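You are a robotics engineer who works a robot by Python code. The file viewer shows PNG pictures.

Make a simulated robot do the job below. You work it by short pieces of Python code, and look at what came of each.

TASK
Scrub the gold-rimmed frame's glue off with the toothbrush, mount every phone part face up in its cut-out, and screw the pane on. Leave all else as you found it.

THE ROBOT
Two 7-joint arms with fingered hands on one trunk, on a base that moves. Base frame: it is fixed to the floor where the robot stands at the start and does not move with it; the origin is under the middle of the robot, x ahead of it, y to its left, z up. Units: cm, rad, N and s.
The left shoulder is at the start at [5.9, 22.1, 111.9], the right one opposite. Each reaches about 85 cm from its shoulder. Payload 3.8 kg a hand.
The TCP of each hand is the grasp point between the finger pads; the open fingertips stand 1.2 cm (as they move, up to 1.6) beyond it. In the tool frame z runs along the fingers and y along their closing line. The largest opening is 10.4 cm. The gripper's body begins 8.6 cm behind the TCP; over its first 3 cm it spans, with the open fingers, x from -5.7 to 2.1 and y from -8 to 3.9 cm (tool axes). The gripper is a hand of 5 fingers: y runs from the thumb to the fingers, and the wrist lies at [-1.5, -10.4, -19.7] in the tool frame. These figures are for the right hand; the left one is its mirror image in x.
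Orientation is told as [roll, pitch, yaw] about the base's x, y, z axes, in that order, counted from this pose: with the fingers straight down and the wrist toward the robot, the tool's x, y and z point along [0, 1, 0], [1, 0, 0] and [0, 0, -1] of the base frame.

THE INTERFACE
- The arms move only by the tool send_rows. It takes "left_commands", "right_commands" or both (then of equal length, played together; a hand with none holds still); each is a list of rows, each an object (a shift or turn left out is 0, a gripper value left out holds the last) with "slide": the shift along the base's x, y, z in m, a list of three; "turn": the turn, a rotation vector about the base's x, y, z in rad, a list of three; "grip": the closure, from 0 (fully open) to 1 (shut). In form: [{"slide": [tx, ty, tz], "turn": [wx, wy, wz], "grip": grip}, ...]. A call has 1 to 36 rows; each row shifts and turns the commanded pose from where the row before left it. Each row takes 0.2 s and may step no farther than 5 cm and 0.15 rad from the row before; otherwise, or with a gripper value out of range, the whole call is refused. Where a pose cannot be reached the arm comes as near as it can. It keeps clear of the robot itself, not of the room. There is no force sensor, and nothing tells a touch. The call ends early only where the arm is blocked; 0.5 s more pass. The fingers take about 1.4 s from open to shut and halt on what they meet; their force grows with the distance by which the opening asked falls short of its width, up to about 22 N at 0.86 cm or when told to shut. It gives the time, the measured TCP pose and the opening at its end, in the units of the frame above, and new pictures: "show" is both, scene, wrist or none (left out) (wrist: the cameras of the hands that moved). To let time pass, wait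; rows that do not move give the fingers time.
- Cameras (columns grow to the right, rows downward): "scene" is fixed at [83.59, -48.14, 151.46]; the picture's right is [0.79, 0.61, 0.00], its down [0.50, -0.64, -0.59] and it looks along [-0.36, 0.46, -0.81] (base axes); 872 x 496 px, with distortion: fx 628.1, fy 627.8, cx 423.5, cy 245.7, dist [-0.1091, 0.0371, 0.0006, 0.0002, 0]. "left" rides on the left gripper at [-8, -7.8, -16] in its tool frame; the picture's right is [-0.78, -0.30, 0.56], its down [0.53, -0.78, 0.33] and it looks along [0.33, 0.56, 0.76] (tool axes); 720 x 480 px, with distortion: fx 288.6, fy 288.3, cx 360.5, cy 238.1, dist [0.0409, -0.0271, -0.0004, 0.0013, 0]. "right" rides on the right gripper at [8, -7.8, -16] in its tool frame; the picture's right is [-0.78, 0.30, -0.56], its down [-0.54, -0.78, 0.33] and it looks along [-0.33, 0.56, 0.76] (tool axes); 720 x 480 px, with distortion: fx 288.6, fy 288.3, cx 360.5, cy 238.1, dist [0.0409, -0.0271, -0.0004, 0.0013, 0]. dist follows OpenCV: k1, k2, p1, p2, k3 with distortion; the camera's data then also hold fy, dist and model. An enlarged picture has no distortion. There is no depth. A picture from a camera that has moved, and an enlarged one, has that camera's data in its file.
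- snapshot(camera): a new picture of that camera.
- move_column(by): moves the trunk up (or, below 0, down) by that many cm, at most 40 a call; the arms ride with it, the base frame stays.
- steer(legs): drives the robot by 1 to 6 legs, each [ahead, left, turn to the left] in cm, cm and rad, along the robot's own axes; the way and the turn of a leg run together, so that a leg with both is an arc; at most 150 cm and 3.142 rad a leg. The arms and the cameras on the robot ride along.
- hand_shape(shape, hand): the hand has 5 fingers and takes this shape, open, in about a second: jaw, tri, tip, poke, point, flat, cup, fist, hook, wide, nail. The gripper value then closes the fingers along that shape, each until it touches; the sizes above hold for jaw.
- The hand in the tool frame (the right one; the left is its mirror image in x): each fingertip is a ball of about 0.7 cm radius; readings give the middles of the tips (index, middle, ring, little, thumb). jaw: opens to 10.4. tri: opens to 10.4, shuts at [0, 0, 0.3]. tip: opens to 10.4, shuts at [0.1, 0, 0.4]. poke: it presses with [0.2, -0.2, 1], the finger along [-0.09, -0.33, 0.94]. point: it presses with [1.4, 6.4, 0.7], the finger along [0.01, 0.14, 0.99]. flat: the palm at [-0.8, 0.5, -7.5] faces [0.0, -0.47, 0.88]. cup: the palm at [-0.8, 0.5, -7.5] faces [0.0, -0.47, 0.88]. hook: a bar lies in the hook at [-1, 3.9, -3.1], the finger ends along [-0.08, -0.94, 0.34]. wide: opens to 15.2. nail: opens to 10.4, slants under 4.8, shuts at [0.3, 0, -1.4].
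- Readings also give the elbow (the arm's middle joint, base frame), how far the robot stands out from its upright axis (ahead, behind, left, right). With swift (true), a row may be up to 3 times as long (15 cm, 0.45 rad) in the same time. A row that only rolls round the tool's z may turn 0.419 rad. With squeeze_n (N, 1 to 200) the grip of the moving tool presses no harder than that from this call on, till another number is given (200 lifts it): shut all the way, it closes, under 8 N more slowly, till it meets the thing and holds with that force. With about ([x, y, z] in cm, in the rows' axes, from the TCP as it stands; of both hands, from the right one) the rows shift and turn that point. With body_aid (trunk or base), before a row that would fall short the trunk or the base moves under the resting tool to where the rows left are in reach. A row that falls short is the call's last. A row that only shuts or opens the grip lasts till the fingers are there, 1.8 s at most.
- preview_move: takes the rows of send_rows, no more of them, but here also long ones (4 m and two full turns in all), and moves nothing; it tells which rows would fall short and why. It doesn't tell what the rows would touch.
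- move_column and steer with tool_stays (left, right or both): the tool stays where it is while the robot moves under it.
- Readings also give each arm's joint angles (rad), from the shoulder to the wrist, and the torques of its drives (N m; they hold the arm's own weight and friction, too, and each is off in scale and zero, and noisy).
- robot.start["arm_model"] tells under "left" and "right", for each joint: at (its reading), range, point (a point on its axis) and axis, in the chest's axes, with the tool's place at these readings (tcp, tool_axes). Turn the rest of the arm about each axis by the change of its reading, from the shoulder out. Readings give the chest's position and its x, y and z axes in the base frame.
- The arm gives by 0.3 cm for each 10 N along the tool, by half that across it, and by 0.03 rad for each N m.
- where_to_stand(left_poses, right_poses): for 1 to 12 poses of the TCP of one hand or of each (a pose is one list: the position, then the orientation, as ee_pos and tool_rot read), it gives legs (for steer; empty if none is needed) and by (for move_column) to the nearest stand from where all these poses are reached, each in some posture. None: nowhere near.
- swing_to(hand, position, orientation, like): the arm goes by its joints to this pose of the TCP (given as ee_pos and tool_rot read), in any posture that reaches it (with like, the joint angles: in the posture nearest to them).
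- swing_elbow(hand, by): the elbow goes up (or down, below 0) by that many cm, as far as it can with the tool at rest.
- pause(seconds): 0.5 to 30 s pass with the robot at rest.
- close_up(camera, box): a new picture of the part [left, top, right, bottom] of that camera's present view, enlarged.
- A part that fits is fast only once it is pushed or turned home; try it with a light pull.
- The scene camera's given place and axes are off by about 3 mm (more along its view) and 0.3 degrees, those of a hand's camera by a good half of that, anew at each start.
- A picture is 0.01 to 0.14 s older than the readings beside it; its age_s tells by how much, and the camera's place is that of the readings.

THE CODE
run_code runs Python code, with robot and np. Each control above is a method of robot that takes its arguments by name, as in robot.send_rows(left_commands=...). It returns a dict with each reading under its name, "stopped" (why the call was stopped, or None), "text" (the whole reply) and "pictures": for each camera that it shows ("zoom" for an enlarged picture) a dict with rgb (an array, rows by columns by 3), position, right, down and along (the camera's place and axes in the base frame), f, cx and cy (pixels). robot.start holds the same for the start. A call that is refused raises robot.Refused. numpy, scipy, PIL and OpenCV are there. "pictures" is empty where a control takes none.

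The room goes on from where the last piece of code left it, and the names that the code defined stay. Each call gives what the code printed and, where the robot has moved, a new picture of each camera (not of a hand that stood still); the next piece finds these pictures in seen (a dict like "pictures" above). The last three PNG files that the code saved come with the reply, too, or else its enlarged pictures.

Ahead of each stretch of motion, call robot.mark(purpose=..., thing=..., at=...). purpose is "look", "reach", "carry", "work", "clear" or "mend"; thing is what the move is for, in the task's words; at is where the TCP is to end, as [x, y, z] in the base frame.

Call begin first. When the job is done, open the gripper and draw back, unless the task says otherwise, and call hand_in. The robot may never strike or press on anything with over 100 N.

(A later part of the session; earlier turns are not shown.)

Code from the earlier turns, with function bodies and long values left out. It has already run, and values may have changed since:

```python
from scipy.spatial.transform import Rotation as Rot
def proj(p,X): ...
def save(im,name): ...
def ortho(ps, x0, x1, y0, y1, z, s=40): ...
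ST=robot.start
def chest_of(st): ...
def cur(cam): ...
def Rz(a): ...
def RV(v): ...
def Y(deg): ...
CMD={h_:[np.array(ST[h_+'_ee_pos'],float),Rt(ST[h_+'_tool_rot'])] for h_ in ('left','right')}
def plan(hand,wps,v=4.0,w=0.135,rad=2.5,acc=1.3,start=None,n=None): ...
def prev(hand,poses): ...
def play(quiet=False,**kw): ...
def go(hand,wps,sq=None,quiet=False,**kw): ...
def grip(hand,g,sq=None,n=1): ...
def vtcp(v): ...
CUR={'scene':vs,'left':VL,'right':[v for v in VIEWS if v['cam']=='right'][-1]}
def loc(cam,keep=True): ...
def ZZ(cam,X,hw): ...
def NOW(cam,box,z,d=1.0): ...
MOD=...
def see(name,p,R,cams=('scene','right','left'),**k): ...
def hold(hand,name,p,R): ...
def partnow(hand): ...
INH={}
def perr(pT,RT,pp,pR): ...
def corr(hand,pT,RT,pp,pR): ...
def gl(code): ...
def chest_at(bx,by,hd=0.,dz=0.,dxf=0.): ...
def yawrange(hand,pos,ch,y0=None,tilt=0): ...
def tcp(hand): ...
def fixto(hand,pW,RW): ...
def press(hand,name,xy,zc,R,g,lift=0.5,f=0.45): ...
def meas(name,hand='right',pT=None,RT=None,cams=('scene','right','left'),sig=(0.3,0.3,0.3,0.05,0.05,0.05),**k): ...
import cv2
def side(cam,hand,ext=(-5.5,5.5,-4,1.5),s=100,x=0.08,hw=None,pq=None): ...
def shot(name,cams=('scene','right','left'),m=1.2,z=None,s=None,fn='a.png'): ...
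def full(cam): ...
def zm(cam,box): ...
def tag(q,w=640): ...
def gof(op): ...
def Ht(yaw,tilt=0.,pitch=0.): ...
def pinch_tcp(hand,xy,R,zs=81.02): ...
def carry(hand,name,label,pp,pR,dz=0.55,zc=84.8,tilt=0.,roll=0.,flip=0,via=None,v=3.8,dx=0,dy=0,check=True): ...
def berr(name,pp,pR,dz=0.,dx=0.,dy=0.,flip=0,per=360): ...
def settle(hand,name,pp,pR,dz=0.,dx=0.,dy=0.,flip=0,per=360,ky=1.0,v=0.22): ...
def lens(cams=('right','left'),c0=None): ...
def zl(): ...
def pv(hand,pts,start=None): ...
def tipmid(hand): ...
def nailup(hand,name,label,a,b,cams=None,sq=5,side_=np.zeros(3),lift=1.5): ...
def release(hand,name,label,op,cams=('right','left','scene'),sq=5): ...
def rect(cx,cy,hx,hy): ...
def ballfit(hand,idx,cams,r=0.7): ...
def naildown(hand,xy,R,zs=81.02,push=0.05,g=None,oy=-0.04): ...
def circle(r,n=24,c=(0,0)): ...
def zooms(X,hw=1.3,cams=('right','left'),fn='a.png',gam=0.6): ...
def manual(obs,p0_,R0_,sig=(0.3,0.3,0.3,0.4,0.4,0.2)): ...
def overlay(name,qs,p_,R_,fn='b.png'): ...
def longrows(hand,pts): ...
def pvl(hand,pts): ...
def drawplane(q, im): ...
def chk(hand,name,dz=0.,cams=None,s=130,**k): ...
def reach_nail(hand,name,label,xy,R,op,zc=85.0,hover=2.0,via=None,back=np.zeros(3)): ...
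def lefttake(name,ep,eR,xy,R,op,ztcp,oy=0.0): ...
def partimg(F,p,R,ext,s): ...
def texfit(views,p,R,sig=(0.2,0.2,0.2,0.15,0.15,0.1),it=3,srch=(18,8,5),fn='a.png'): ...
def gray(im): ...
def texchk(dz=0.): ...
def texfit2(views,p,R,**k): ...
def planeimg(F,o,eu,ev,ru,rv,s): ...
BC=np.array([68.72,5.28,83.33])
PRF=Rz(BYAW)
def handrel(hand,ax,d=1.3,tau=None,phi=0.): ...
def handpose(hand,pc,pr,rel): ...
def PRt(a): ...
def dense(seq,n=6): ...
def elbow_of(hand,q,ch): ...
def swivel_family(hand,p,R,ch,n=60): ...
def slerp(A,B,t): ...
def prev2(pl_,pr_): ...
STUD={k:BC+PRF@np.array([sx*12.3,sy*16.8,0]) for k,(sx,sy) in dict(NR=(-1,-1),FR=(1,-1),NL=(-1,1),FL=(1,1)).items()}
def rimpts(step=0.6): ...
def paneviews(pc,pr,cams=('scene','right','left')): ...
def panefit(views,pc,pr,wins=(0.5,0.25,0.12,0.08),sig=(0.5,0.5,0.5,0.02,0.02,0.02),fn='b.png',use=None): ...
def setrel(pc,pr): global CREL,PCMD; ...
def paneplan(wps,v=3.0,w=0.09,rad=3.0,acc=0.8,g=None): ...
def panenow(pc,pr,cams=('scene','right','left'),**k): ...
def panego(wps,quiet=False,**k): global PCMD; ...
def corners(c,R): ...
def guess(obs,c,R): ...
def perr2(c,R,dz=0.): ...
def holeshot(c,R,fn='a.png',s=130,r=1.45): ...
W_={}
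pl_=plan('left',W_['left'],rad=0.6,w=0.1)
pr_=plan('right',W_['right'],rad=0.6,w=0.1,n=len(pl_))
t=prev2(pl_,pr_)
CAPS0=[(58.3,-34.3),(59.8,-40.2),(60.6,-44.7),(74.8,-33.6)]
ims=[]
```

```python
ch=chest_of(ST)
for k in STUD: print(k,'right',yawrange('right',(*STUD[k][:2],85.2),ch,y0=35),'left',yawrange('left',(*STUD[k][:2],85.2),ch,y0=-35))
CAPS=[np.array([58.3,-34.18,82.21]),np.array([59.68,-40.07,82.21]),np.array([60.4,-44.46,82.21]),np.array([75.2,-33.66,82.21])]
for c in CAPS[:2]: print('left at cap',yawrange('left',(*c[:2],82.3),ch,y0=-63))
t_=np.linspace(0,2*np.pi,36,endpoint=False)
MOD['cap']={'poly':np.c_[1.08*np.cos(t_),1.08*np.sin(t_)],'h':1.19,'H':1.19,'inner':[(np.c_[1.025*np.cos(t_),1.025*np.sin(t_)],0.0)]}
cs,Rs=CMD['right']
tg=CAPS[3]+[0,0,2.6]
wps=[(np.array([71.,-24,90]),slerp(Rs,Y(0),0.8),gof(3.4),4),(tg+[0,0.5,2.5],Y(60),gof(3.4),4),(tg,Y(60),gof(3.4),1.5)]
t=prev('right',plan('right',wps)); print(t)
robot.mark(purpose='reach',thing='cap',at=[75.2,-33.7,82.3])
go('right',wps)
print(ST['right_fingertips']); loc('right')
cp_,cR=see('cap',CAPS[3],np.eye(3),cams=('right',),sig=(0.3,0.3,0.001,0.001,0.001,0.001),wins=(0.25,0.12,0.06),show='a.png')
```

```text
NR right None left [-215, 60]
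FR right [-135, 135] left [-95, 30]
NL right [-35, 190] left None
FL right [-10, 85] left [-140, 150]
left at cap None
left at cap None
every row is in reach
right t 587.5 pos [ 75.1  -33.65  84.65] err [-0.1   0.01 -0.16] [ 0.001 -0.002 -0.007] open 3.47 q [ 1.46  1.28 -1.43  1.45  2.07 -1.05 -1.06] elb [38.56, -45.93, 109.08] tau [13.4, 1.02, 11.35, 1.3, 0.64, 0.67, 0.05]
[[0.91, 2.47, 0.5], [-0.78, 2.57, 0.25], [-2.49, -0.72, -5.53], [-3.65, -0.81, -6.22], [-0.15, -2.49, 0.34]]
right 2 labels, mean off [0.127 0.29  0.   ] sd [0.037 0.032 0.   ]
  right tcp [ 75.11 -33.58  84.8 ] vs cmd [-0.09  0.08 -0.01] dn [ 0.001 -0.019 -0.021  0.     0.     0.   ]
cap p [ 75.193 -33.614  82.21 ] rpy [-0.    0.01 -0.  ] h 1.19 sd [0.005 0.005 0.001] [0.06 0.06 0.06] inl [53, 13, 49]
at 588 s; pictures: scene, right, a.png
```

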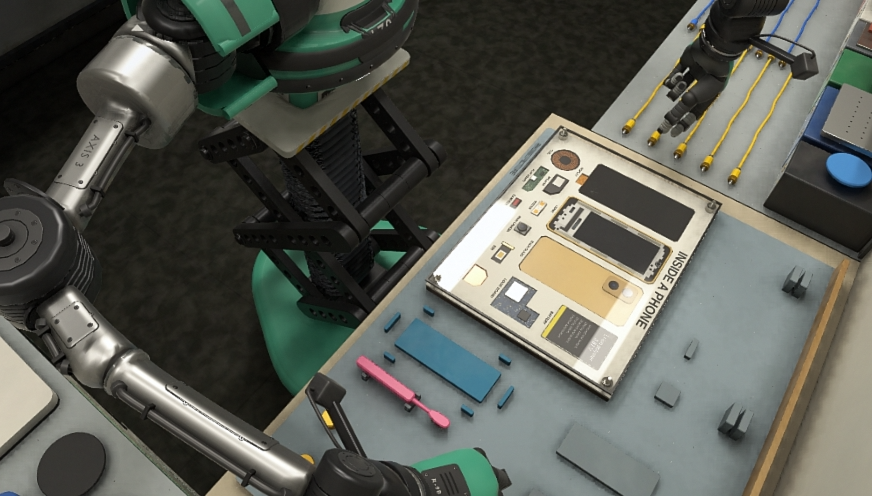

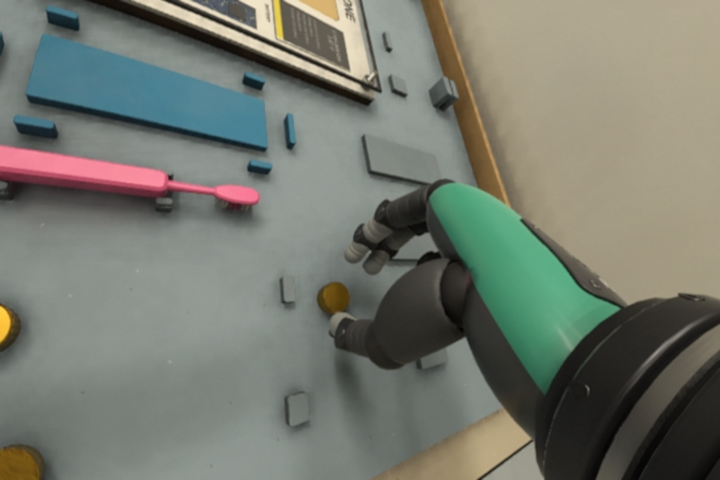

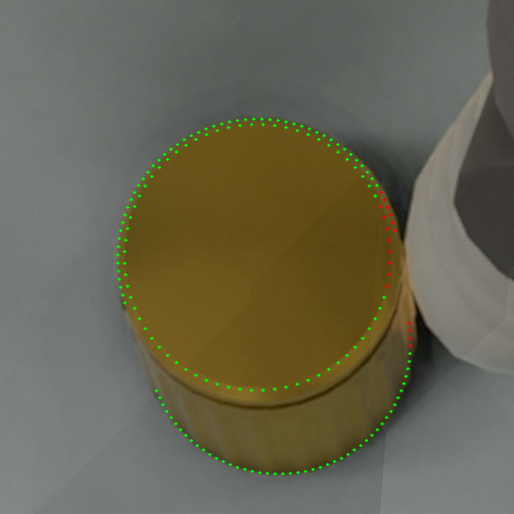

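```python
def captake(hand,cp_,R,z=82.28,sq=10):
    tg=np.array([cp_[0],cp_[1],0])-R@np.array([0,0.08,0]); tg[2]=z
    c_,R_=fixto(hand,tg,R)
    go(hand,[(c_+[0,0,0.9],R_,gof(3.2),0.9),(c_,R_,gof(3.1),0.45)],rad=0.3)
    grip(hand,1.0,sq=sq); loc(hand)
    a,b=see('cap',cp_,np.eye(3),cams=(hand,),sig=(0.3,0.3,0.001,0.001,0.001,0.001),wins=(0.25,0.12,0.06),show='a.png')
    hold(hand,'cap',a,b); pt,Qt=vtcp(CUR[hand]); print('cap top in tool',(Qt.T@(a-pt)).round(2))
    return a,b
a,b=captake('right',cp_,Y(60))
robot.mark(purpose='carry',thing='cap',at=[81.5,-11.2,85.6])
cs,Rs=CMD['right']
go('right',[(cs+[0,0,0.8],Rs,None,0.6),(cs+[0.3,0.8,2.2],Rs,None,1.0)],rad=0.3)
print(ST['right_fingertips'])
pp,pR=meas('cap','right',cams=('right',),sig=(0.1,0.1,0.02,0.05,0.05,0.001),wins=(0.15,0.1,0.06),show='b.png')
```

```text
right t 588.8 pos [ 75.28 -33.71  82.25] err [ 0.04  0.05 -0.04] [ 0.008 -0.002 -0.004] open 3.19 q [ 1.41  1.25 -1.43  1.41  2.08 -1.02 -1.11] elb [39.26, -45.96, 108.59] tau [14.0, 1.82, 10.94, 1.17, 0.61, 0.31, 0.05]
right t 590.1 pos [ 75.35 -33.7   82.25] err [ 0.11  0.06 -0.04] [ 0.006 -0.003 -0.004] open 1.56 q [ 1.41  1.26 -1.43  1.42  2.08 -1.02 -1.11] elb [39.37, -45.91, 108.26] tau [13.33, 1.94, 11.06, 1.36, 0.69, 0.52, 0.05]
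tips [[0.89, 1.24, 0.38], [-0.81, 1.34, 0.41], [-2.47, -0.67, -5.54], [-3.65, -0.81, -6.22], [0.06, -1.78, 0.36]]
right no labels
  right tcp [ 75.25 -33.75  82.28] vs cmd [ 0.02  0.02 -0.  ] dn [0. 0. 0. 0. 0. 0.]
cap p [ 75.121 -33.82   82.21 ] rpy [ 0.    0.01 -0.  ] h 1.19 sd [0.007 0.009 0.001] [0.06 0.06 0.06] inl [1, 56, 20]
cap top in tool [ 0.08 -0.13  0.07]
right t 591.4 pos [ 75.54 -32.96  84.47] err [ 0.    0.   -0.02] [ 0.007 -0.004 -0.004] open 1.55 q [ 1.44  1.26 -1.41  1.44  2.05 -1.05 -1.05] elb [39.43, -45.98, 108.75] tau [13.73, 1.31, 11.82, 1.0, 0.76, 0.52, -0.02]
[[0.89, 1.24, 0.38], [-0.9, 1.31, 0.32], [-2.49, -0.67, -6.5], [-3.69, -0.61, -7.04], [0.05, -1.62, 0.29]]
right 2 labels, mean off [0.017 0.199 0.   ] sd [0.034 0.012 0.   ]
  right tcp [ 75.55 -32.95  84.54] vs cmd [0.01 0.02 0.06] dn [ 0.022  0.009  0.037 -0.     0.     0.   ]
cap p [ 75.48  -32.944  84.476] rpy [ 2.42 -5.52 -0.18] h 1.19 sd [0.015 0.012 0.019] [1.07 0.71 0.06] inl [38, 3, 19]
 in hand:  to go [-0.07  -0.072 -0.007] [-2.37  5.51 -0.  ]
at 591 s; pictures: scene, right, a.png, b.png
```

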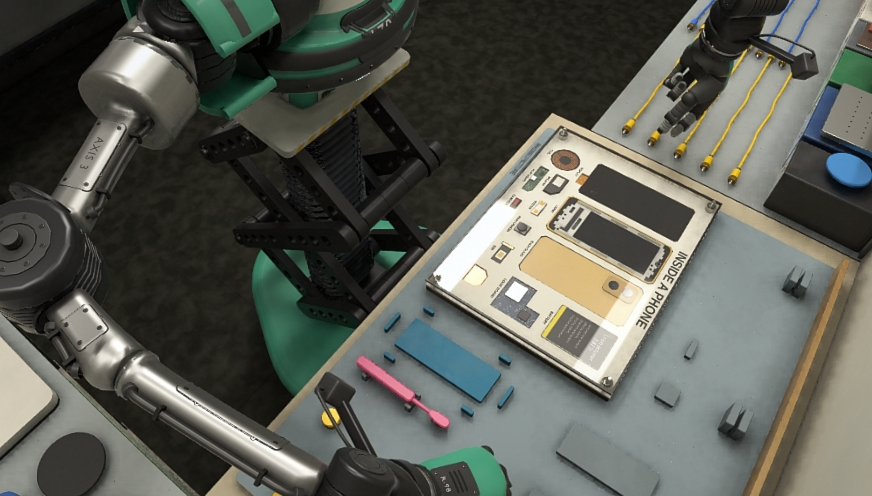

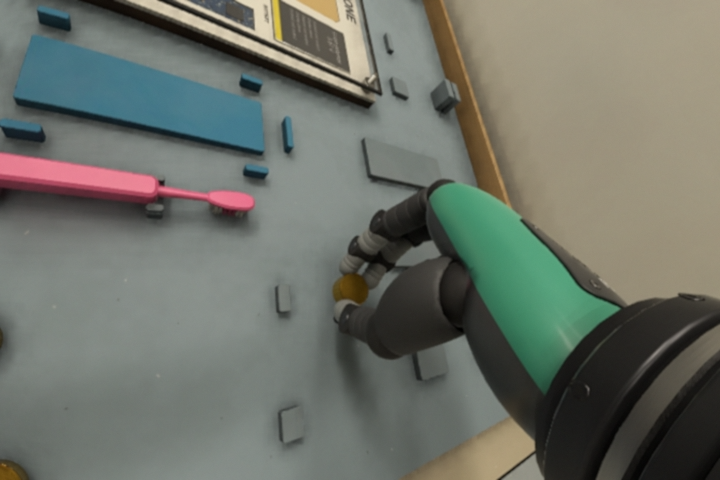

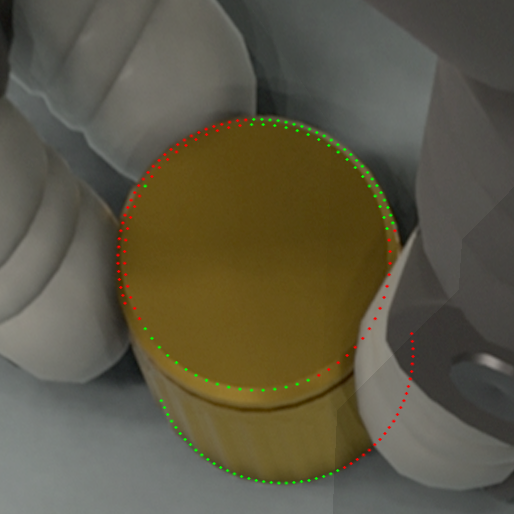

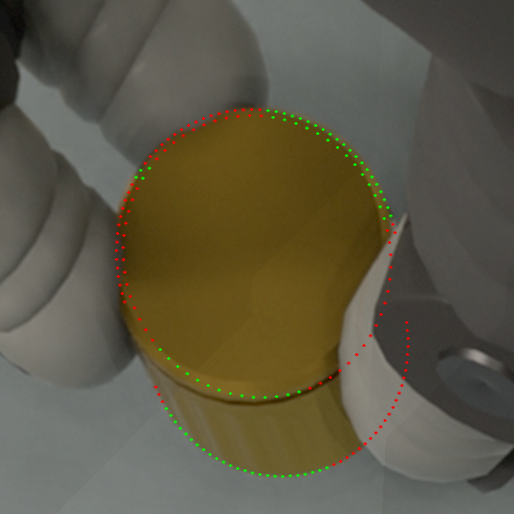

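```python
def caphover(hand,k,yaw,zb=84.65,via=None,zc=88.0):
    """bring the held cap over stud k, its underside at zb"""
    a_=INH[hand][1]; R=Y(yaw); top=np.array([*STUD[k][:2],zb+1.19]); c_,R_=fixto(hand,top-R@a_,R)
    cs,Rs=CMD[hand]; d=c_-cs; d[2]=0; u=d/np.linalg.norm(d)
    wps=[(np.array([*(cs+u*3)[:2],zc]),slerp(Rs,R_,0.1),None,3)]+(via or [])+[(np.array([*(c_-u*1.5)[:2],zc]),R_,None,4),(c_+[0,0,0.8],R_,None,1.5),(c_,R_,None,0.5)]
    t=prev(hand,plan(hand,wps,rad=1.5)); print(t)
    if 'every row' not in t: return False
    robot.mark(purpose='carry',thing='cap',at=[float(x) for x in c_]); go(hand,wps,rad=1.5); return True
def capsee(hand,k,cams=('scene','right','left'),zsig=0.05,show='b.png',p0=None):
    loc(hand); pn,Rn=partnow(hand) if p0 is None else (p0,None)
    a,b=see('cap',pn,np.eye(3),cams=cams,sig=(0.1,0.1,zsig,0.003,0.003,0.001),wins=(0.1,0.07,0.05),show=show)
    print('  cap - stud',(a-STUD[k])[:2].round(3),'underside z %.2f'%(a[2]-1.19),' predicted',(pn-STUD[k])[:2].round(3),'%.2f'%(pn[2]-1.19))
    return a,b
def capside(k,cam,fn='a.png',z=84.5):
    q=ZZ(cam,np.array([*STUD[k][:2],z]),40); im=np.clip(255*(q['rgb']/255.)**0.7,0,255).astype(np.uint8).copy()
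    t_=np.linspace(0,6.283,50)
    u=proj(q,np.c_[STUD[k][0]+1.1*np.cos(t_),STUD[k][1]+1.1*np.sin(t_),np.full(50,83.48)])
    for uu in u: cv2.circle(im,(int(round(uu[0])),int(round(uu[1]))),1,(255,0,0),-1)
    c=proj(q,np.array([[*STUD[k][:2],z]]))[0].astype(int); x0=int(np.clip(c[0]-220,0,im.shape[1]-440)); return im[:480,x0:x0+440]
print(pvl('right',[((81.5,-11.2,88),Y(130)),((81.5,-11.2,85.5),Y(130)),((81.5,-11.2,85.5),Y(20)),((81.5,-11.2,85.5),Y(-90)),((81.5,-11.2,85.5),Y(20)),((81.5,-11.2,85.5),Y(130))]))
pt,Qt=vtcp(CUR['right']); a,b=see('cap',partnow('right')[0],np.eye(3),cams=('right',),sig=(0.1,0.1,0.01,0.003,0.003,0.001),wins=(0.1,0.07,0.05),show=None); hold('right','cap',a,b); print(INH['right'][1].round(2))
if caphover('right','FR',125):
    print(ST['right_fingertips'])
    a,b=capsee('right','FR')
    save(np.hstack([capside('FR',c) for c in ('left','scene','right')]),'a.png')
```

```text
every row is in reach
cap p [ 75.546 -32.921  84.47 ] rpy [-0.02 -0.03 -0.  ] h 1.19 sd [0.009 0.009 0.01 ] [0.17 0.17 0.06] inl [38, 5, 16]
[0.01 0.02 0.07]
every row is in reach
right t 594.9 pos [ 81.5  -11.07  85.78] err [-0.    0.12 -0.08] [ 0.    -0.001 -0.009] open 1.5 q [ 1.6   0.29 -1.42  0.55  2.   -1.72 -1.89] elb [56.62, -24.47, 107.84] tau [21.29, -0.55, 6.62, 1.57, 0.73, -0.27, -0.02]
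[[0.89, 1.24, 0.38], [-0.9, 1.31, 0.32], [-2.59, -0.51, -6.65], [-3.69, -0.61, -7.04], [0.05, -1.62, 0.29]]
right 12 labels, mean off [-0.033  0.168  0.   ] sd [0.011 0.017 0.   ]
  right tcp [ 81.61 -11.11  85.74] vs cmd [ 0.11  0.09 -0.11] dn [-0.047  0.075 -0.034 -0.    -0.    -0.   ]
cap p [ 81.582 -11.117  85.704] rpy [-0.02  0.01  0.  ] h 1.19 sd [0.01  0.026 0.039] [0.17 0.17 0.06] inl [26, 3, 20]
  cap - stud [0.093 0.049] underside z 84.51  predicted [0.102 0.069] 84.48
at 595 s; pictures: scene, right, b.png, a.png
```

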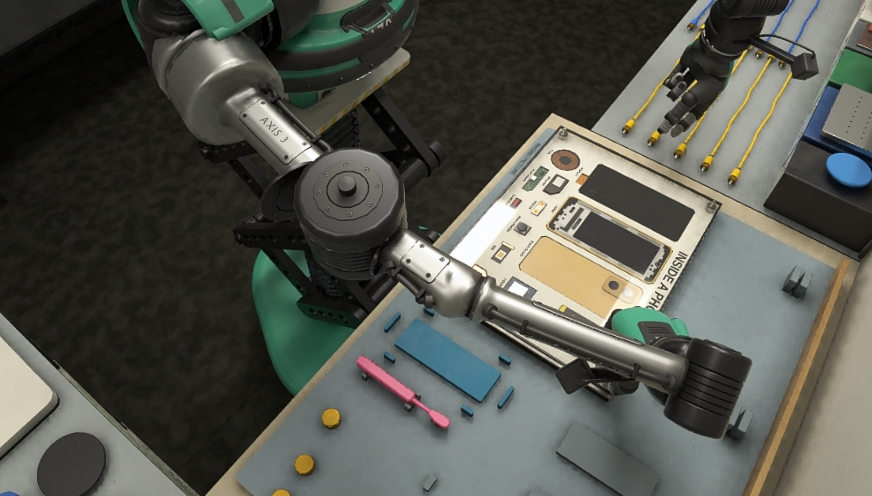

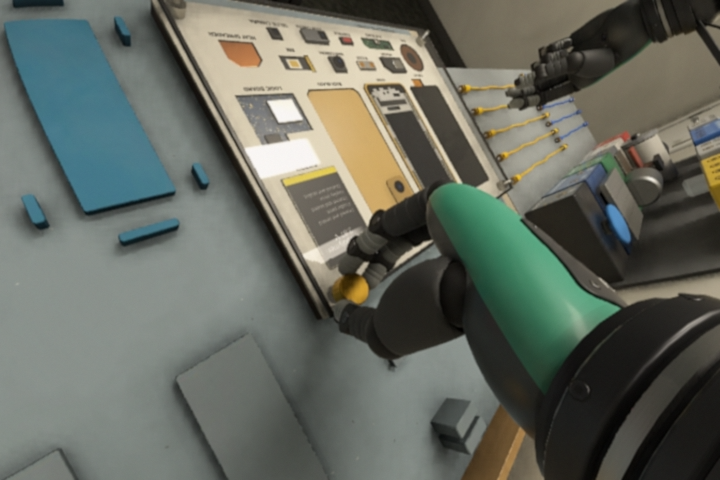

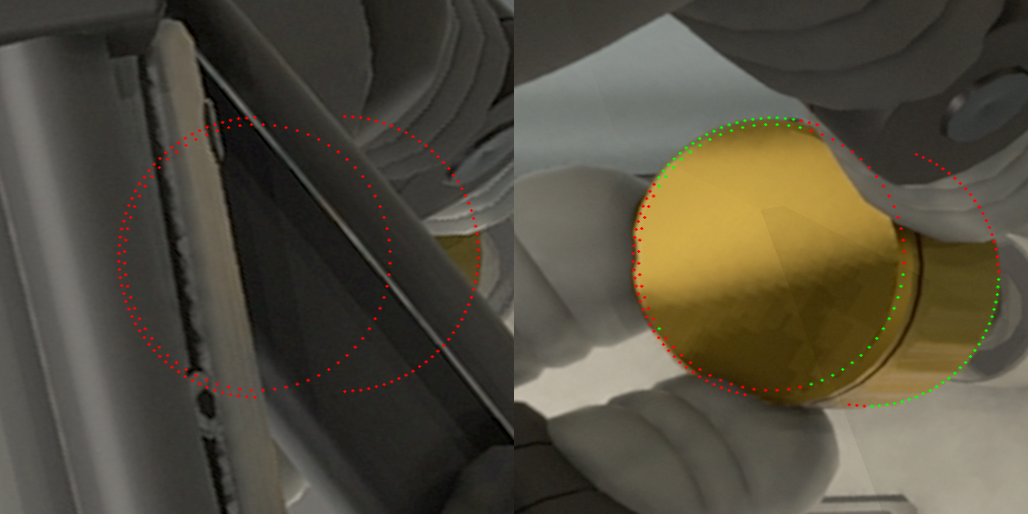

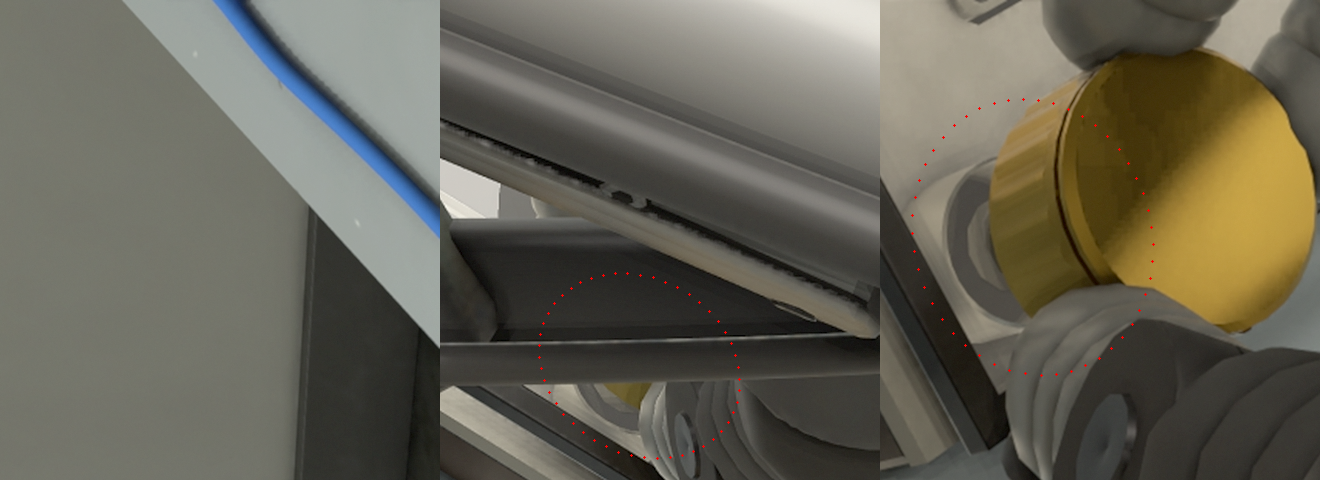

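```python
cs,Rs=CMD['right']; t0=np.array(ST['right_joint torques'])
robot.mark(purpose='carry',thing='cap',at=[81.5,-11.2,85.3])
go('right',[(cs+np.array([-0.09,-0.05,-0.05]),Rs,None,0.12),(cs+np.array([-0.09,-0.05,-0.5]),Rs,None,0.15)],rad=0.04)
print(np.round(np.array(ST['right_joint torques'])-t0,1),ST['right_fingertips'])
a,b=capsee('right','FR',cams=('right',))
save(np.hstack([capside('FR',c) for c in ('scene','right')]),'a.png')
```

```text
right t 596.3 pos [ 81.44 -11.18  85.46] err [0.03 0.06 0.1 ] [ 0.    -0.001 -0.009] open 1.51 q [ 1.59  0.3  -1.42  0.57  2.   -1.72 -1.89] elb [56.15, -24.74, 108.08] tau [22.04, -0.36, 6.45, 1.28, 0.66, -0.26, -0.06]
[ 0.8  0.2 -0.2 -0.3 -0.1  0.  -0. ] [[0.77, 1.32, 0.39], [-0.9, 1.31, 0.32], [-2.59, -0.51, -6.65], [-3.69, -0.61, -7.04], [0.05, -1.62, 0.29]]
right 12 labels, mean off [-0.241  0.143  0.   ] sd [0.019 0.056 0.   ]
  right tcp [ 81.47 -11.22  85.37] vs cmd [0.06 0.02 0.01] dn [-0.013  0.093  0.049 -0.001 -0.    -0.001]
cap p [ 81.506 -11.209  85.323] rpy [ 0.01 -0.01 -0.  ] h 1.19 sd [0.01  0.025 0.039] [0.17 0.17 0.06] inl [33, 3, 21]
  cap - stud [ 0.017 -0.042] underside z 84.13  predicted [-0.037 -0.047] 84.10
at 596 s; pictures: scene, right, b.png, a.png
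```

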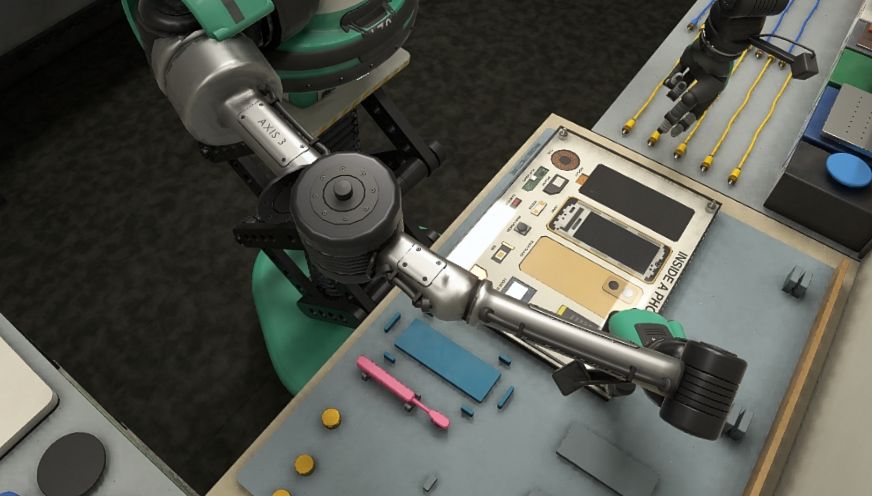

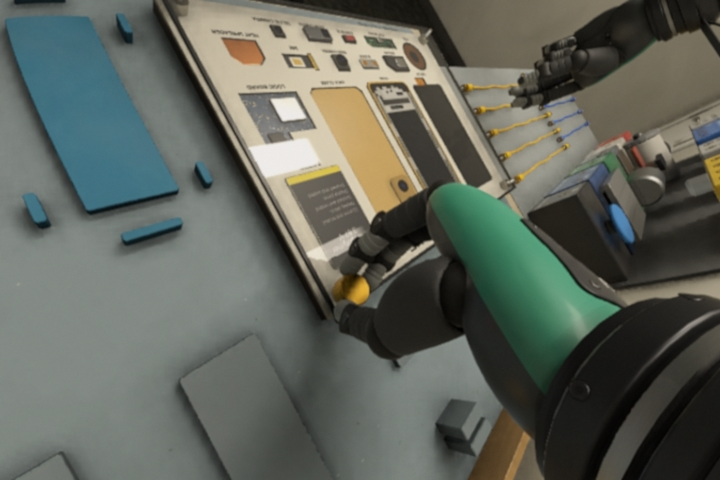

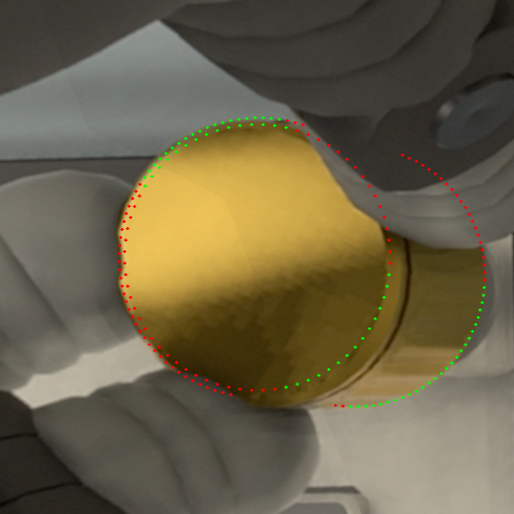

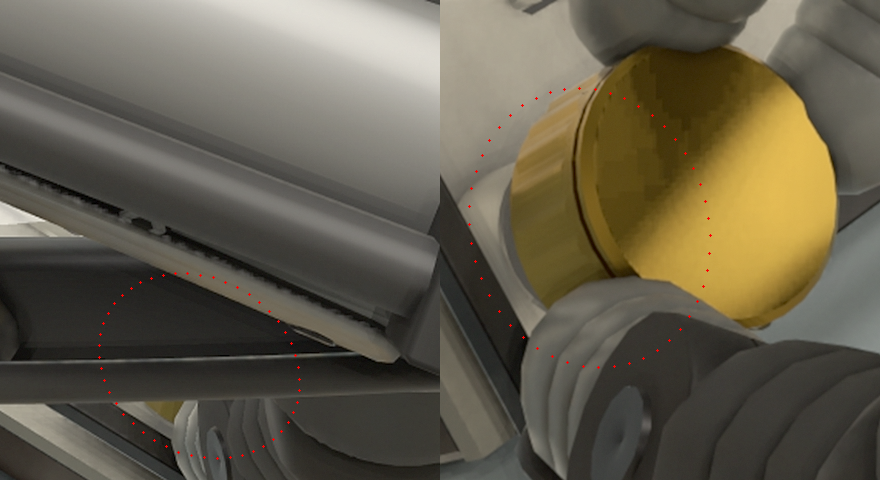

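```python
cs,Rs=CMD['right']; t0=np.array(ST['right_joint torques'])
hold('right','cap',a,b)
go('right',[(cs+np.array([0,0.02,-0.4]),Rs,None,0.15)])
print(np.round(np.array(ST['right_joint torques'])-t0,1),ST['right_fingertips'])
a,b=capsee('right','FR',cams=('right',),zsig=0.15)
save(np.hstack([capside('FR',c) for c in ('scene','right')]),'a.png')
```

```text
right t 597.0 pos [ 81.58 -11.15  84.91] err [ 0.17  0.07 -0.05] [-0.001  0.001 -0.009] open 1.51 q [ 1.58  0.29 -1.42  0.56  2.   -1.72 -1.9 ] elb [56.32, -24.49, 107.48] tau [21.3, -0.62, 6.9, 1.5, 0.6, 0.01, -0.1]
[-0.7 -0.3  0.5  0.2 -0.1  0.3 -0. ] [[0.77, 1.32, 0.39], [-0.9, 1.31, 0.32], [-2.59, -0.51, -6.65], [-3.69, -0.61, -7.04], [0.05, -1.62, 0.29]]
right 12 labels, mean off [-0.129  0.118  0.   ] sd [0.015 0.043 0.   ]
  right tcp [ 81.5  -11.16  84.97] vs cmd [0.08 0.06 0.01] dn [-0.007 -0.01  -0.01   0.    -0.    -0.001]
cap p [ 81.473 -11.246  85.081] rpy [-0.05  0.04 -0.  ] h 1.19 sd [0.01  0.031 0.049] [0.17 0.17 0.06] inl [33, 11, 23]
  cap - stud [-0.016 -0.079] underside z 83.89  predicted [0.041 0.019] 83.74
at 597 s; pictures: scene, right, b.png, a.png
```

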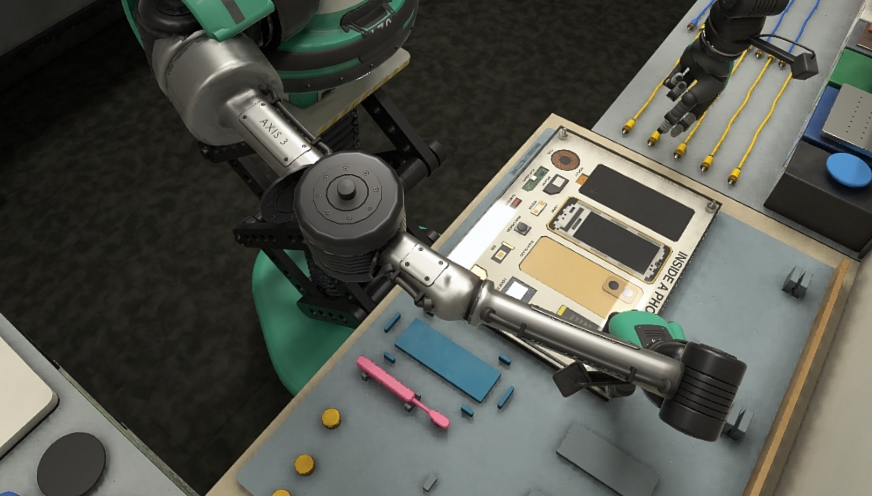

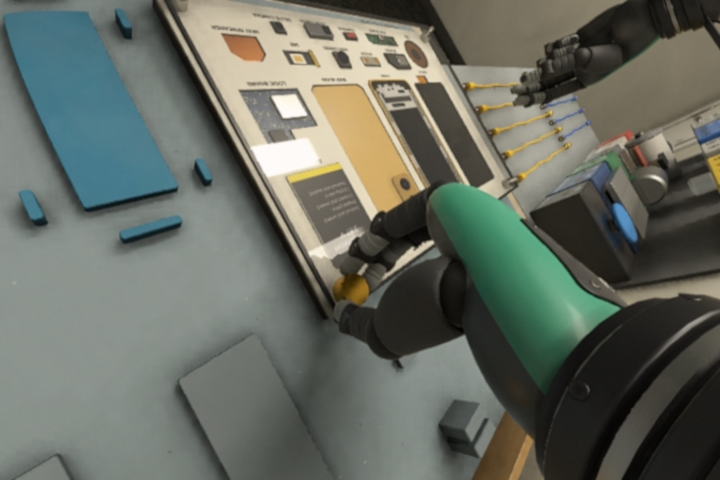

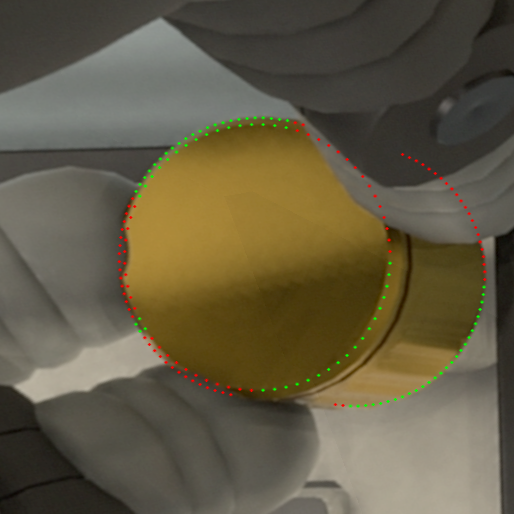

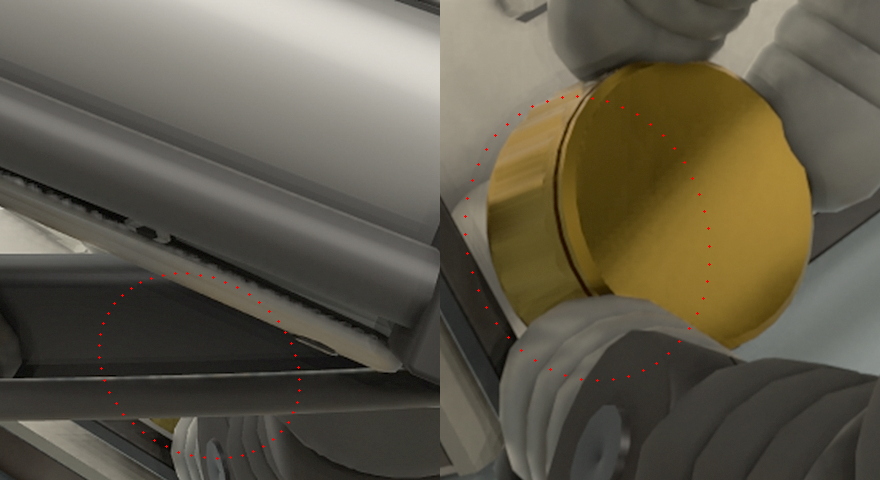

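```python
def capz(hand,k,z0,cams=None,show='b.png'):
    loc(hand)
    a,b=see('cap',np.array([*STUD[k][:2],z0+1.19]),np.eye(3),cams=cams or (hand,),sig=(0.004,0.004,0.3,0.002,0.002,0.001),wins=(0.15,0.1,0.06,0.05),show=show)
    pt,Qt=vtcp(CUR[hand]); print('  underside z %.3f'%(a[2]-1.19),' top in tool',(Qt.T@(a-pt)).round(2)); return a[2]-1.19
z1=capz('right','FR',83.78)
cs,Rs=CMD['right']; t0=np.array(ST['right_joint torques'])
robot.mark(purpose='work',thing='cap',at=[81.5,-11.2,84.8])
go('right',[(cs+np.array([0,0,-0.17]),Rs,None,0.15)])
print(np.round(np.array(ST['right_joint torques'])-t0,1),ST['right_fingertips'])
z2=capz('right','FR',83.72)
save(np.hstack([capside('FR',c) for c in ('scene','right')]),'a.png')
```

```text
right 12 labels, mean off [-0.129  0.118  0.   ] sd [0.015 0.043 0.   ]
  right tcp [ 81.5  -11.16  84.97] vs cmd [0.08 0.06 0.01] dn [-0.007 -0.009 -0.011  0.    -0.    -0.001]
cap p [ 81.49  -11.167  84.969] rpy [-0.03  0.02 -0.  ] h 1.19 sd [0.004 0.004 0.013] [0.11 0.11 0.06] inl [33, 4, 29]
  underside z 83.779  top in tool [ 0.01 -0.    0.  ]
right t 597.6 pos [ 81.53 -11.1   84.86] err [0.12 0.12 0.07] [ 0.    -0.001 -0.009] open 1.52 q [ 1.58  0.29 -1.41  0.56  2.   -1.71 -1.9 ] elb [56.38, -24.52, 107.48] tau [19.85, -0.58, 6.47, 1.84, 0.72, -0.01, 0.05]
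[-1.4  0.  -0.4  0.3  0.1 -0.   0.2] [[0.77, 1.26, 0.36], [-0.93, 1.14, 0.32], [-2.59, -0.51, -6.65], [-3.69, -0.61, -7.04], [-0.02, -1.68, 0.32]]
right 12 labels, mean off [0.006 0.038 0.   ] sd [0.019 0.041 0.   ]
  right tcp [ 81.44 -11.11  84.9 ] vs cmd [0.02 0.11 0.12] dn [ 0.013 -0.06  -0.024  0.    -0.001 -0.   ]
cap p [ 81.488 -11.167  84.938] rpy [-0.03  0.03 -0.  ] h 1.19 sd [0.004 0.004 0.013] [0.11 0.11 0.06] inl [23, 0, 34]
  underside z 83.748  top in tool [-0.01 -0.07 -0.03]
at 598 s; pictures: scene, b.png, a.png
```

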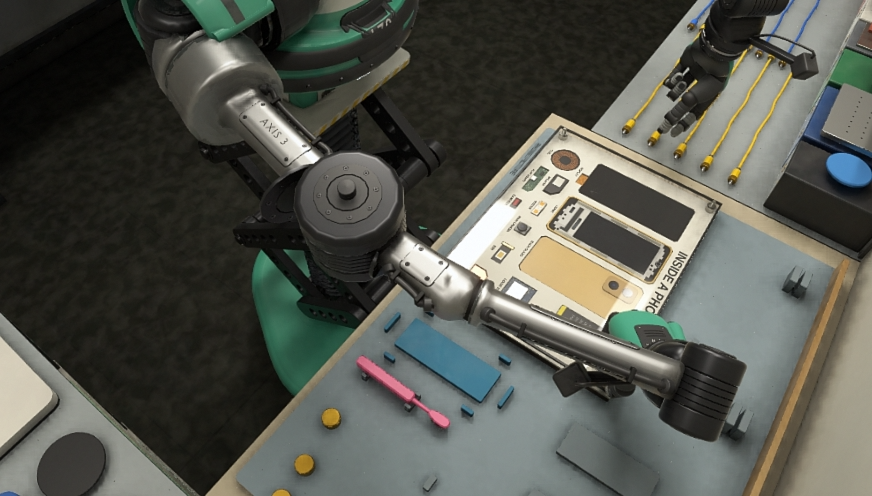

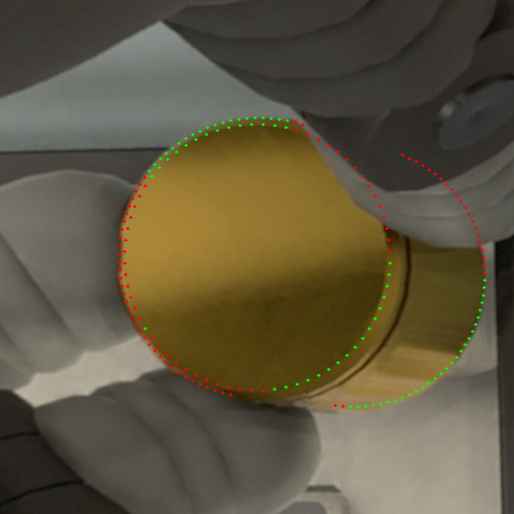

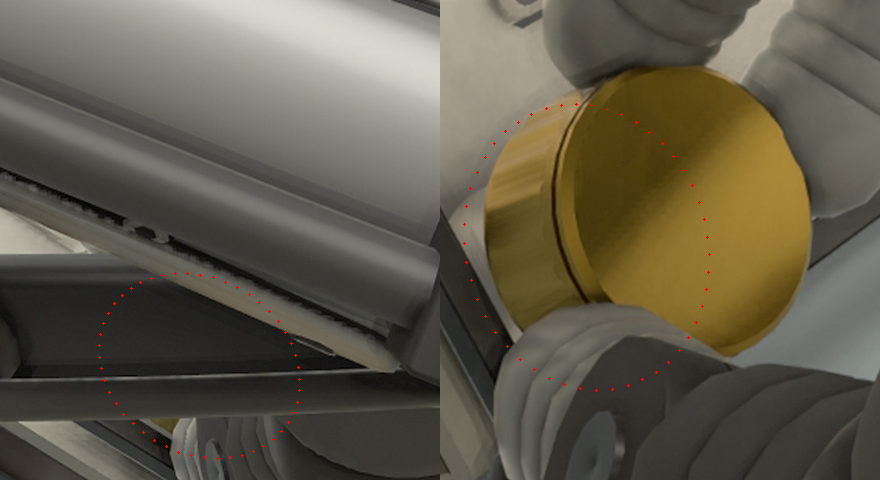

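```python
def rollrows(hand,ddeg,g,dz=0.,wmax=0.26,acc=0.07):
    """pure roll about the tool's z, with gentle ramps"""
    tot=abs(np.radians(ddeg)); n=3
    while True:
        w=np.minimum(np.minimum(np.arange(1,n+1),np.arange(n,0,-1))*acc,wmax)
        if w.sum()>=tot: break
        n+=1
    ang=np.cumsum(w*tot/w.sum())*np.sign(ddeg); cs,Rs=CMD[hand]
    return [(cs+np.array([0,0,dz*a/ang[-1]]),Rs@Rz(-a),g) for a in ang]
def tq(h): return np.array(ST[h+'_joint torques'])
print(np.degrees(Rot.from_matrix(CMD['right'][1]@Y(125).T).as_rotvec()).round(2))
rows=rollrows('right',-200,1.0,wmax=0.2,acc=0.05); print(len(rows),prev('right',rows))
robot.mark(purpose='work',thing='cap',at=[81.5,-11.2,84.8])
play(right=rows)
print(ST['right_fingertips'])
z3=capz('right','FR',83.68,cams=('right','scene'))
save(np.hstack([capside('FR',c) for c in ('scene','right')]),'a.png')
```

```text
[-0.31 -0.24  0.34]
21 every row is in reach
right t 602.1 pos [ 81.44 -11.23  84.77] err [ 0.03 -0.01 -0.02] [-0.003 -0.004 -0.008] open 1.47 q [ 1.61  0.36 -1.6   1.3   0.96 -1.87  2.22] elb [55.86, -26.22, 108.12] tau [16.82, -0.94, 8.42, 1.3, 0.35, -1.01, -0.11]
[[0.89, 1.14, 0.33], [-0.94, 1.33, 0.3], [-2.59, -0.51, -6.65], [-3.69, -0.61, -7.04], [0.03, -1.62, 0.27]]
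right 1 labels, mean off [-0.25 -0.06  0.  ] sd [0. 0. 0.]
  right tcp [ 81.37 -11.21  84.84] vs cmd [-0.05  0.02  0.06] dn [0. 0. 0. 0. 0. 0.]
cap p [ 81.487 -11.166  85.075] rpy [ 0.02 -0.    0.  ] h 1.19 sd [0.004 0.004 0.011] [0.11 0.11 0.06] inl [53, 5]
  underside z 83.885  top in tool [ 0.13 -0.01 -0.23]
at 602 s; pictures: scene, right, b.png, a.png
```

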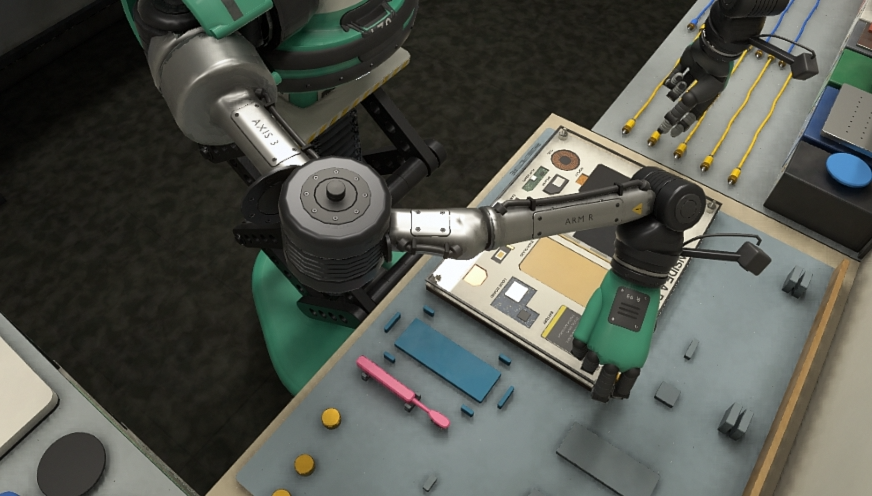

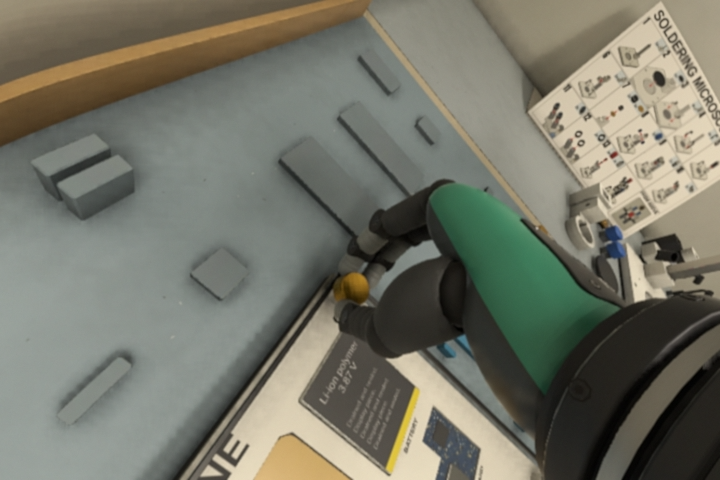

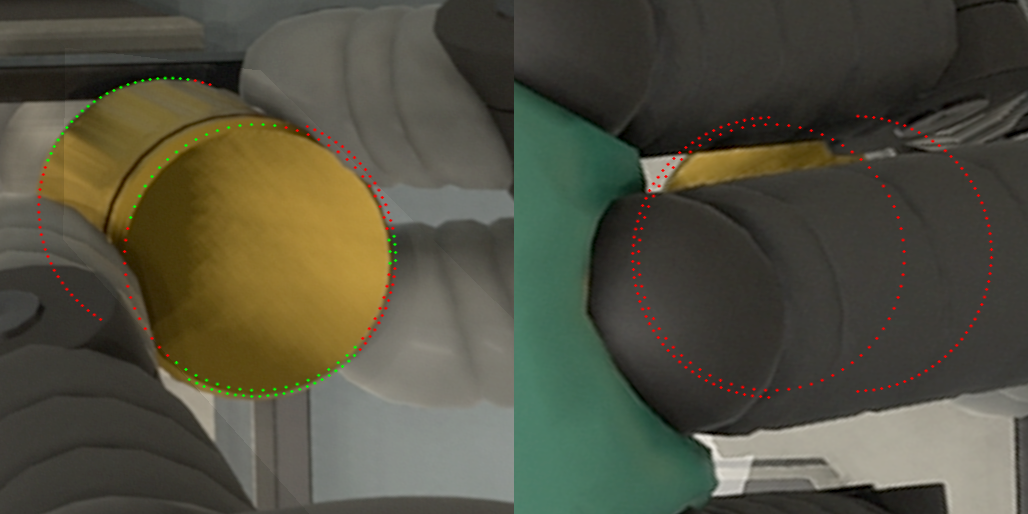

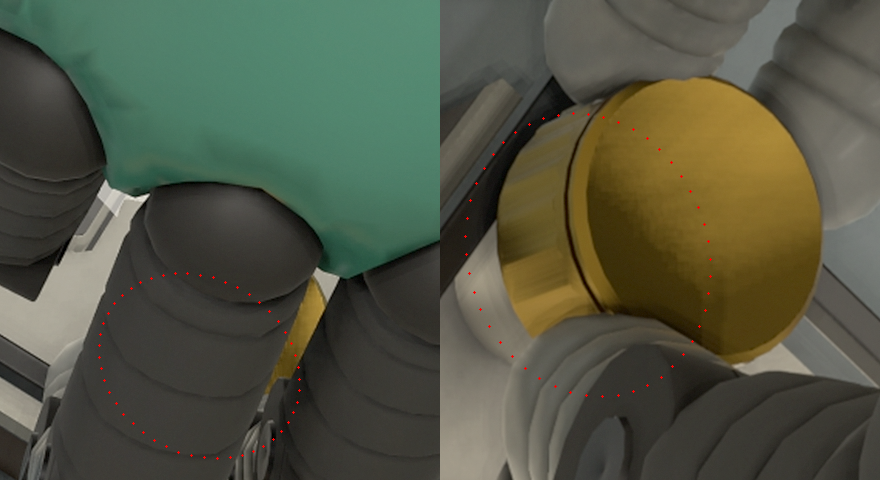

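```python
def windback(hand,ddeg,op=3.0,dz=0.,wmax=0.36):
    g=gof(op); cs,Rs=CMD[hand]
    rows=[(cs,Rs,g)]+rollrows(hand,ddeg,g,wmax=wmax,acc=0.09)
    play(**{hand:rows})
windback('right',200)
print(ST['right_fingertips'])
z4=capz('right','FR',83.68,cams=('right',))
save(np.hstack([capside('FR',c) for c in ('scene','right')]),'a.png')
```

```text
right t 606.3 pos [ 81.36 -11.11  84.72] err [-0.05  0.11 -0.07] [ 0.004  0.004 -0.001] open 3.19 q [ 1.59  0.29 -1.45  0.55  2.03 -1.71 -1.91] elb [56.37, -24.35, 107.66] tau [21.96, -0.69, 6.4, 1.69, 0.71, -0.3, 0.06]
[[0.87, 2.29, 0.43], [-0.92, 2.26, 0.32], [-2.51, -0.66, -5.43], [-3.78, -0.97, -6.23], [0.02, -2.32, 0.27]]
right 12 labels, mean off [-0.119  0.219  0.   ] sd [0.017 0.048 0.   ]
  right tcp [ 81.39 -11.12  84.79] vs cmd [-0.03  0.1   0.01] dn [-0.024  0.036 -0.036 -0.     0.    -0.   ]
cap p [ 81.488 -11.167  84.939] rpy [-0.03  0.03 -0.  ] h 1.19 sd [0.003 0.004 0.008] [0.11 0.11 0.06] inl [25, 52, 49]
  underside z 83.749  top in tool [-0.06 -0.09 -0.15]
at 606 s; pictures: scene, right, b.png, a.png
```

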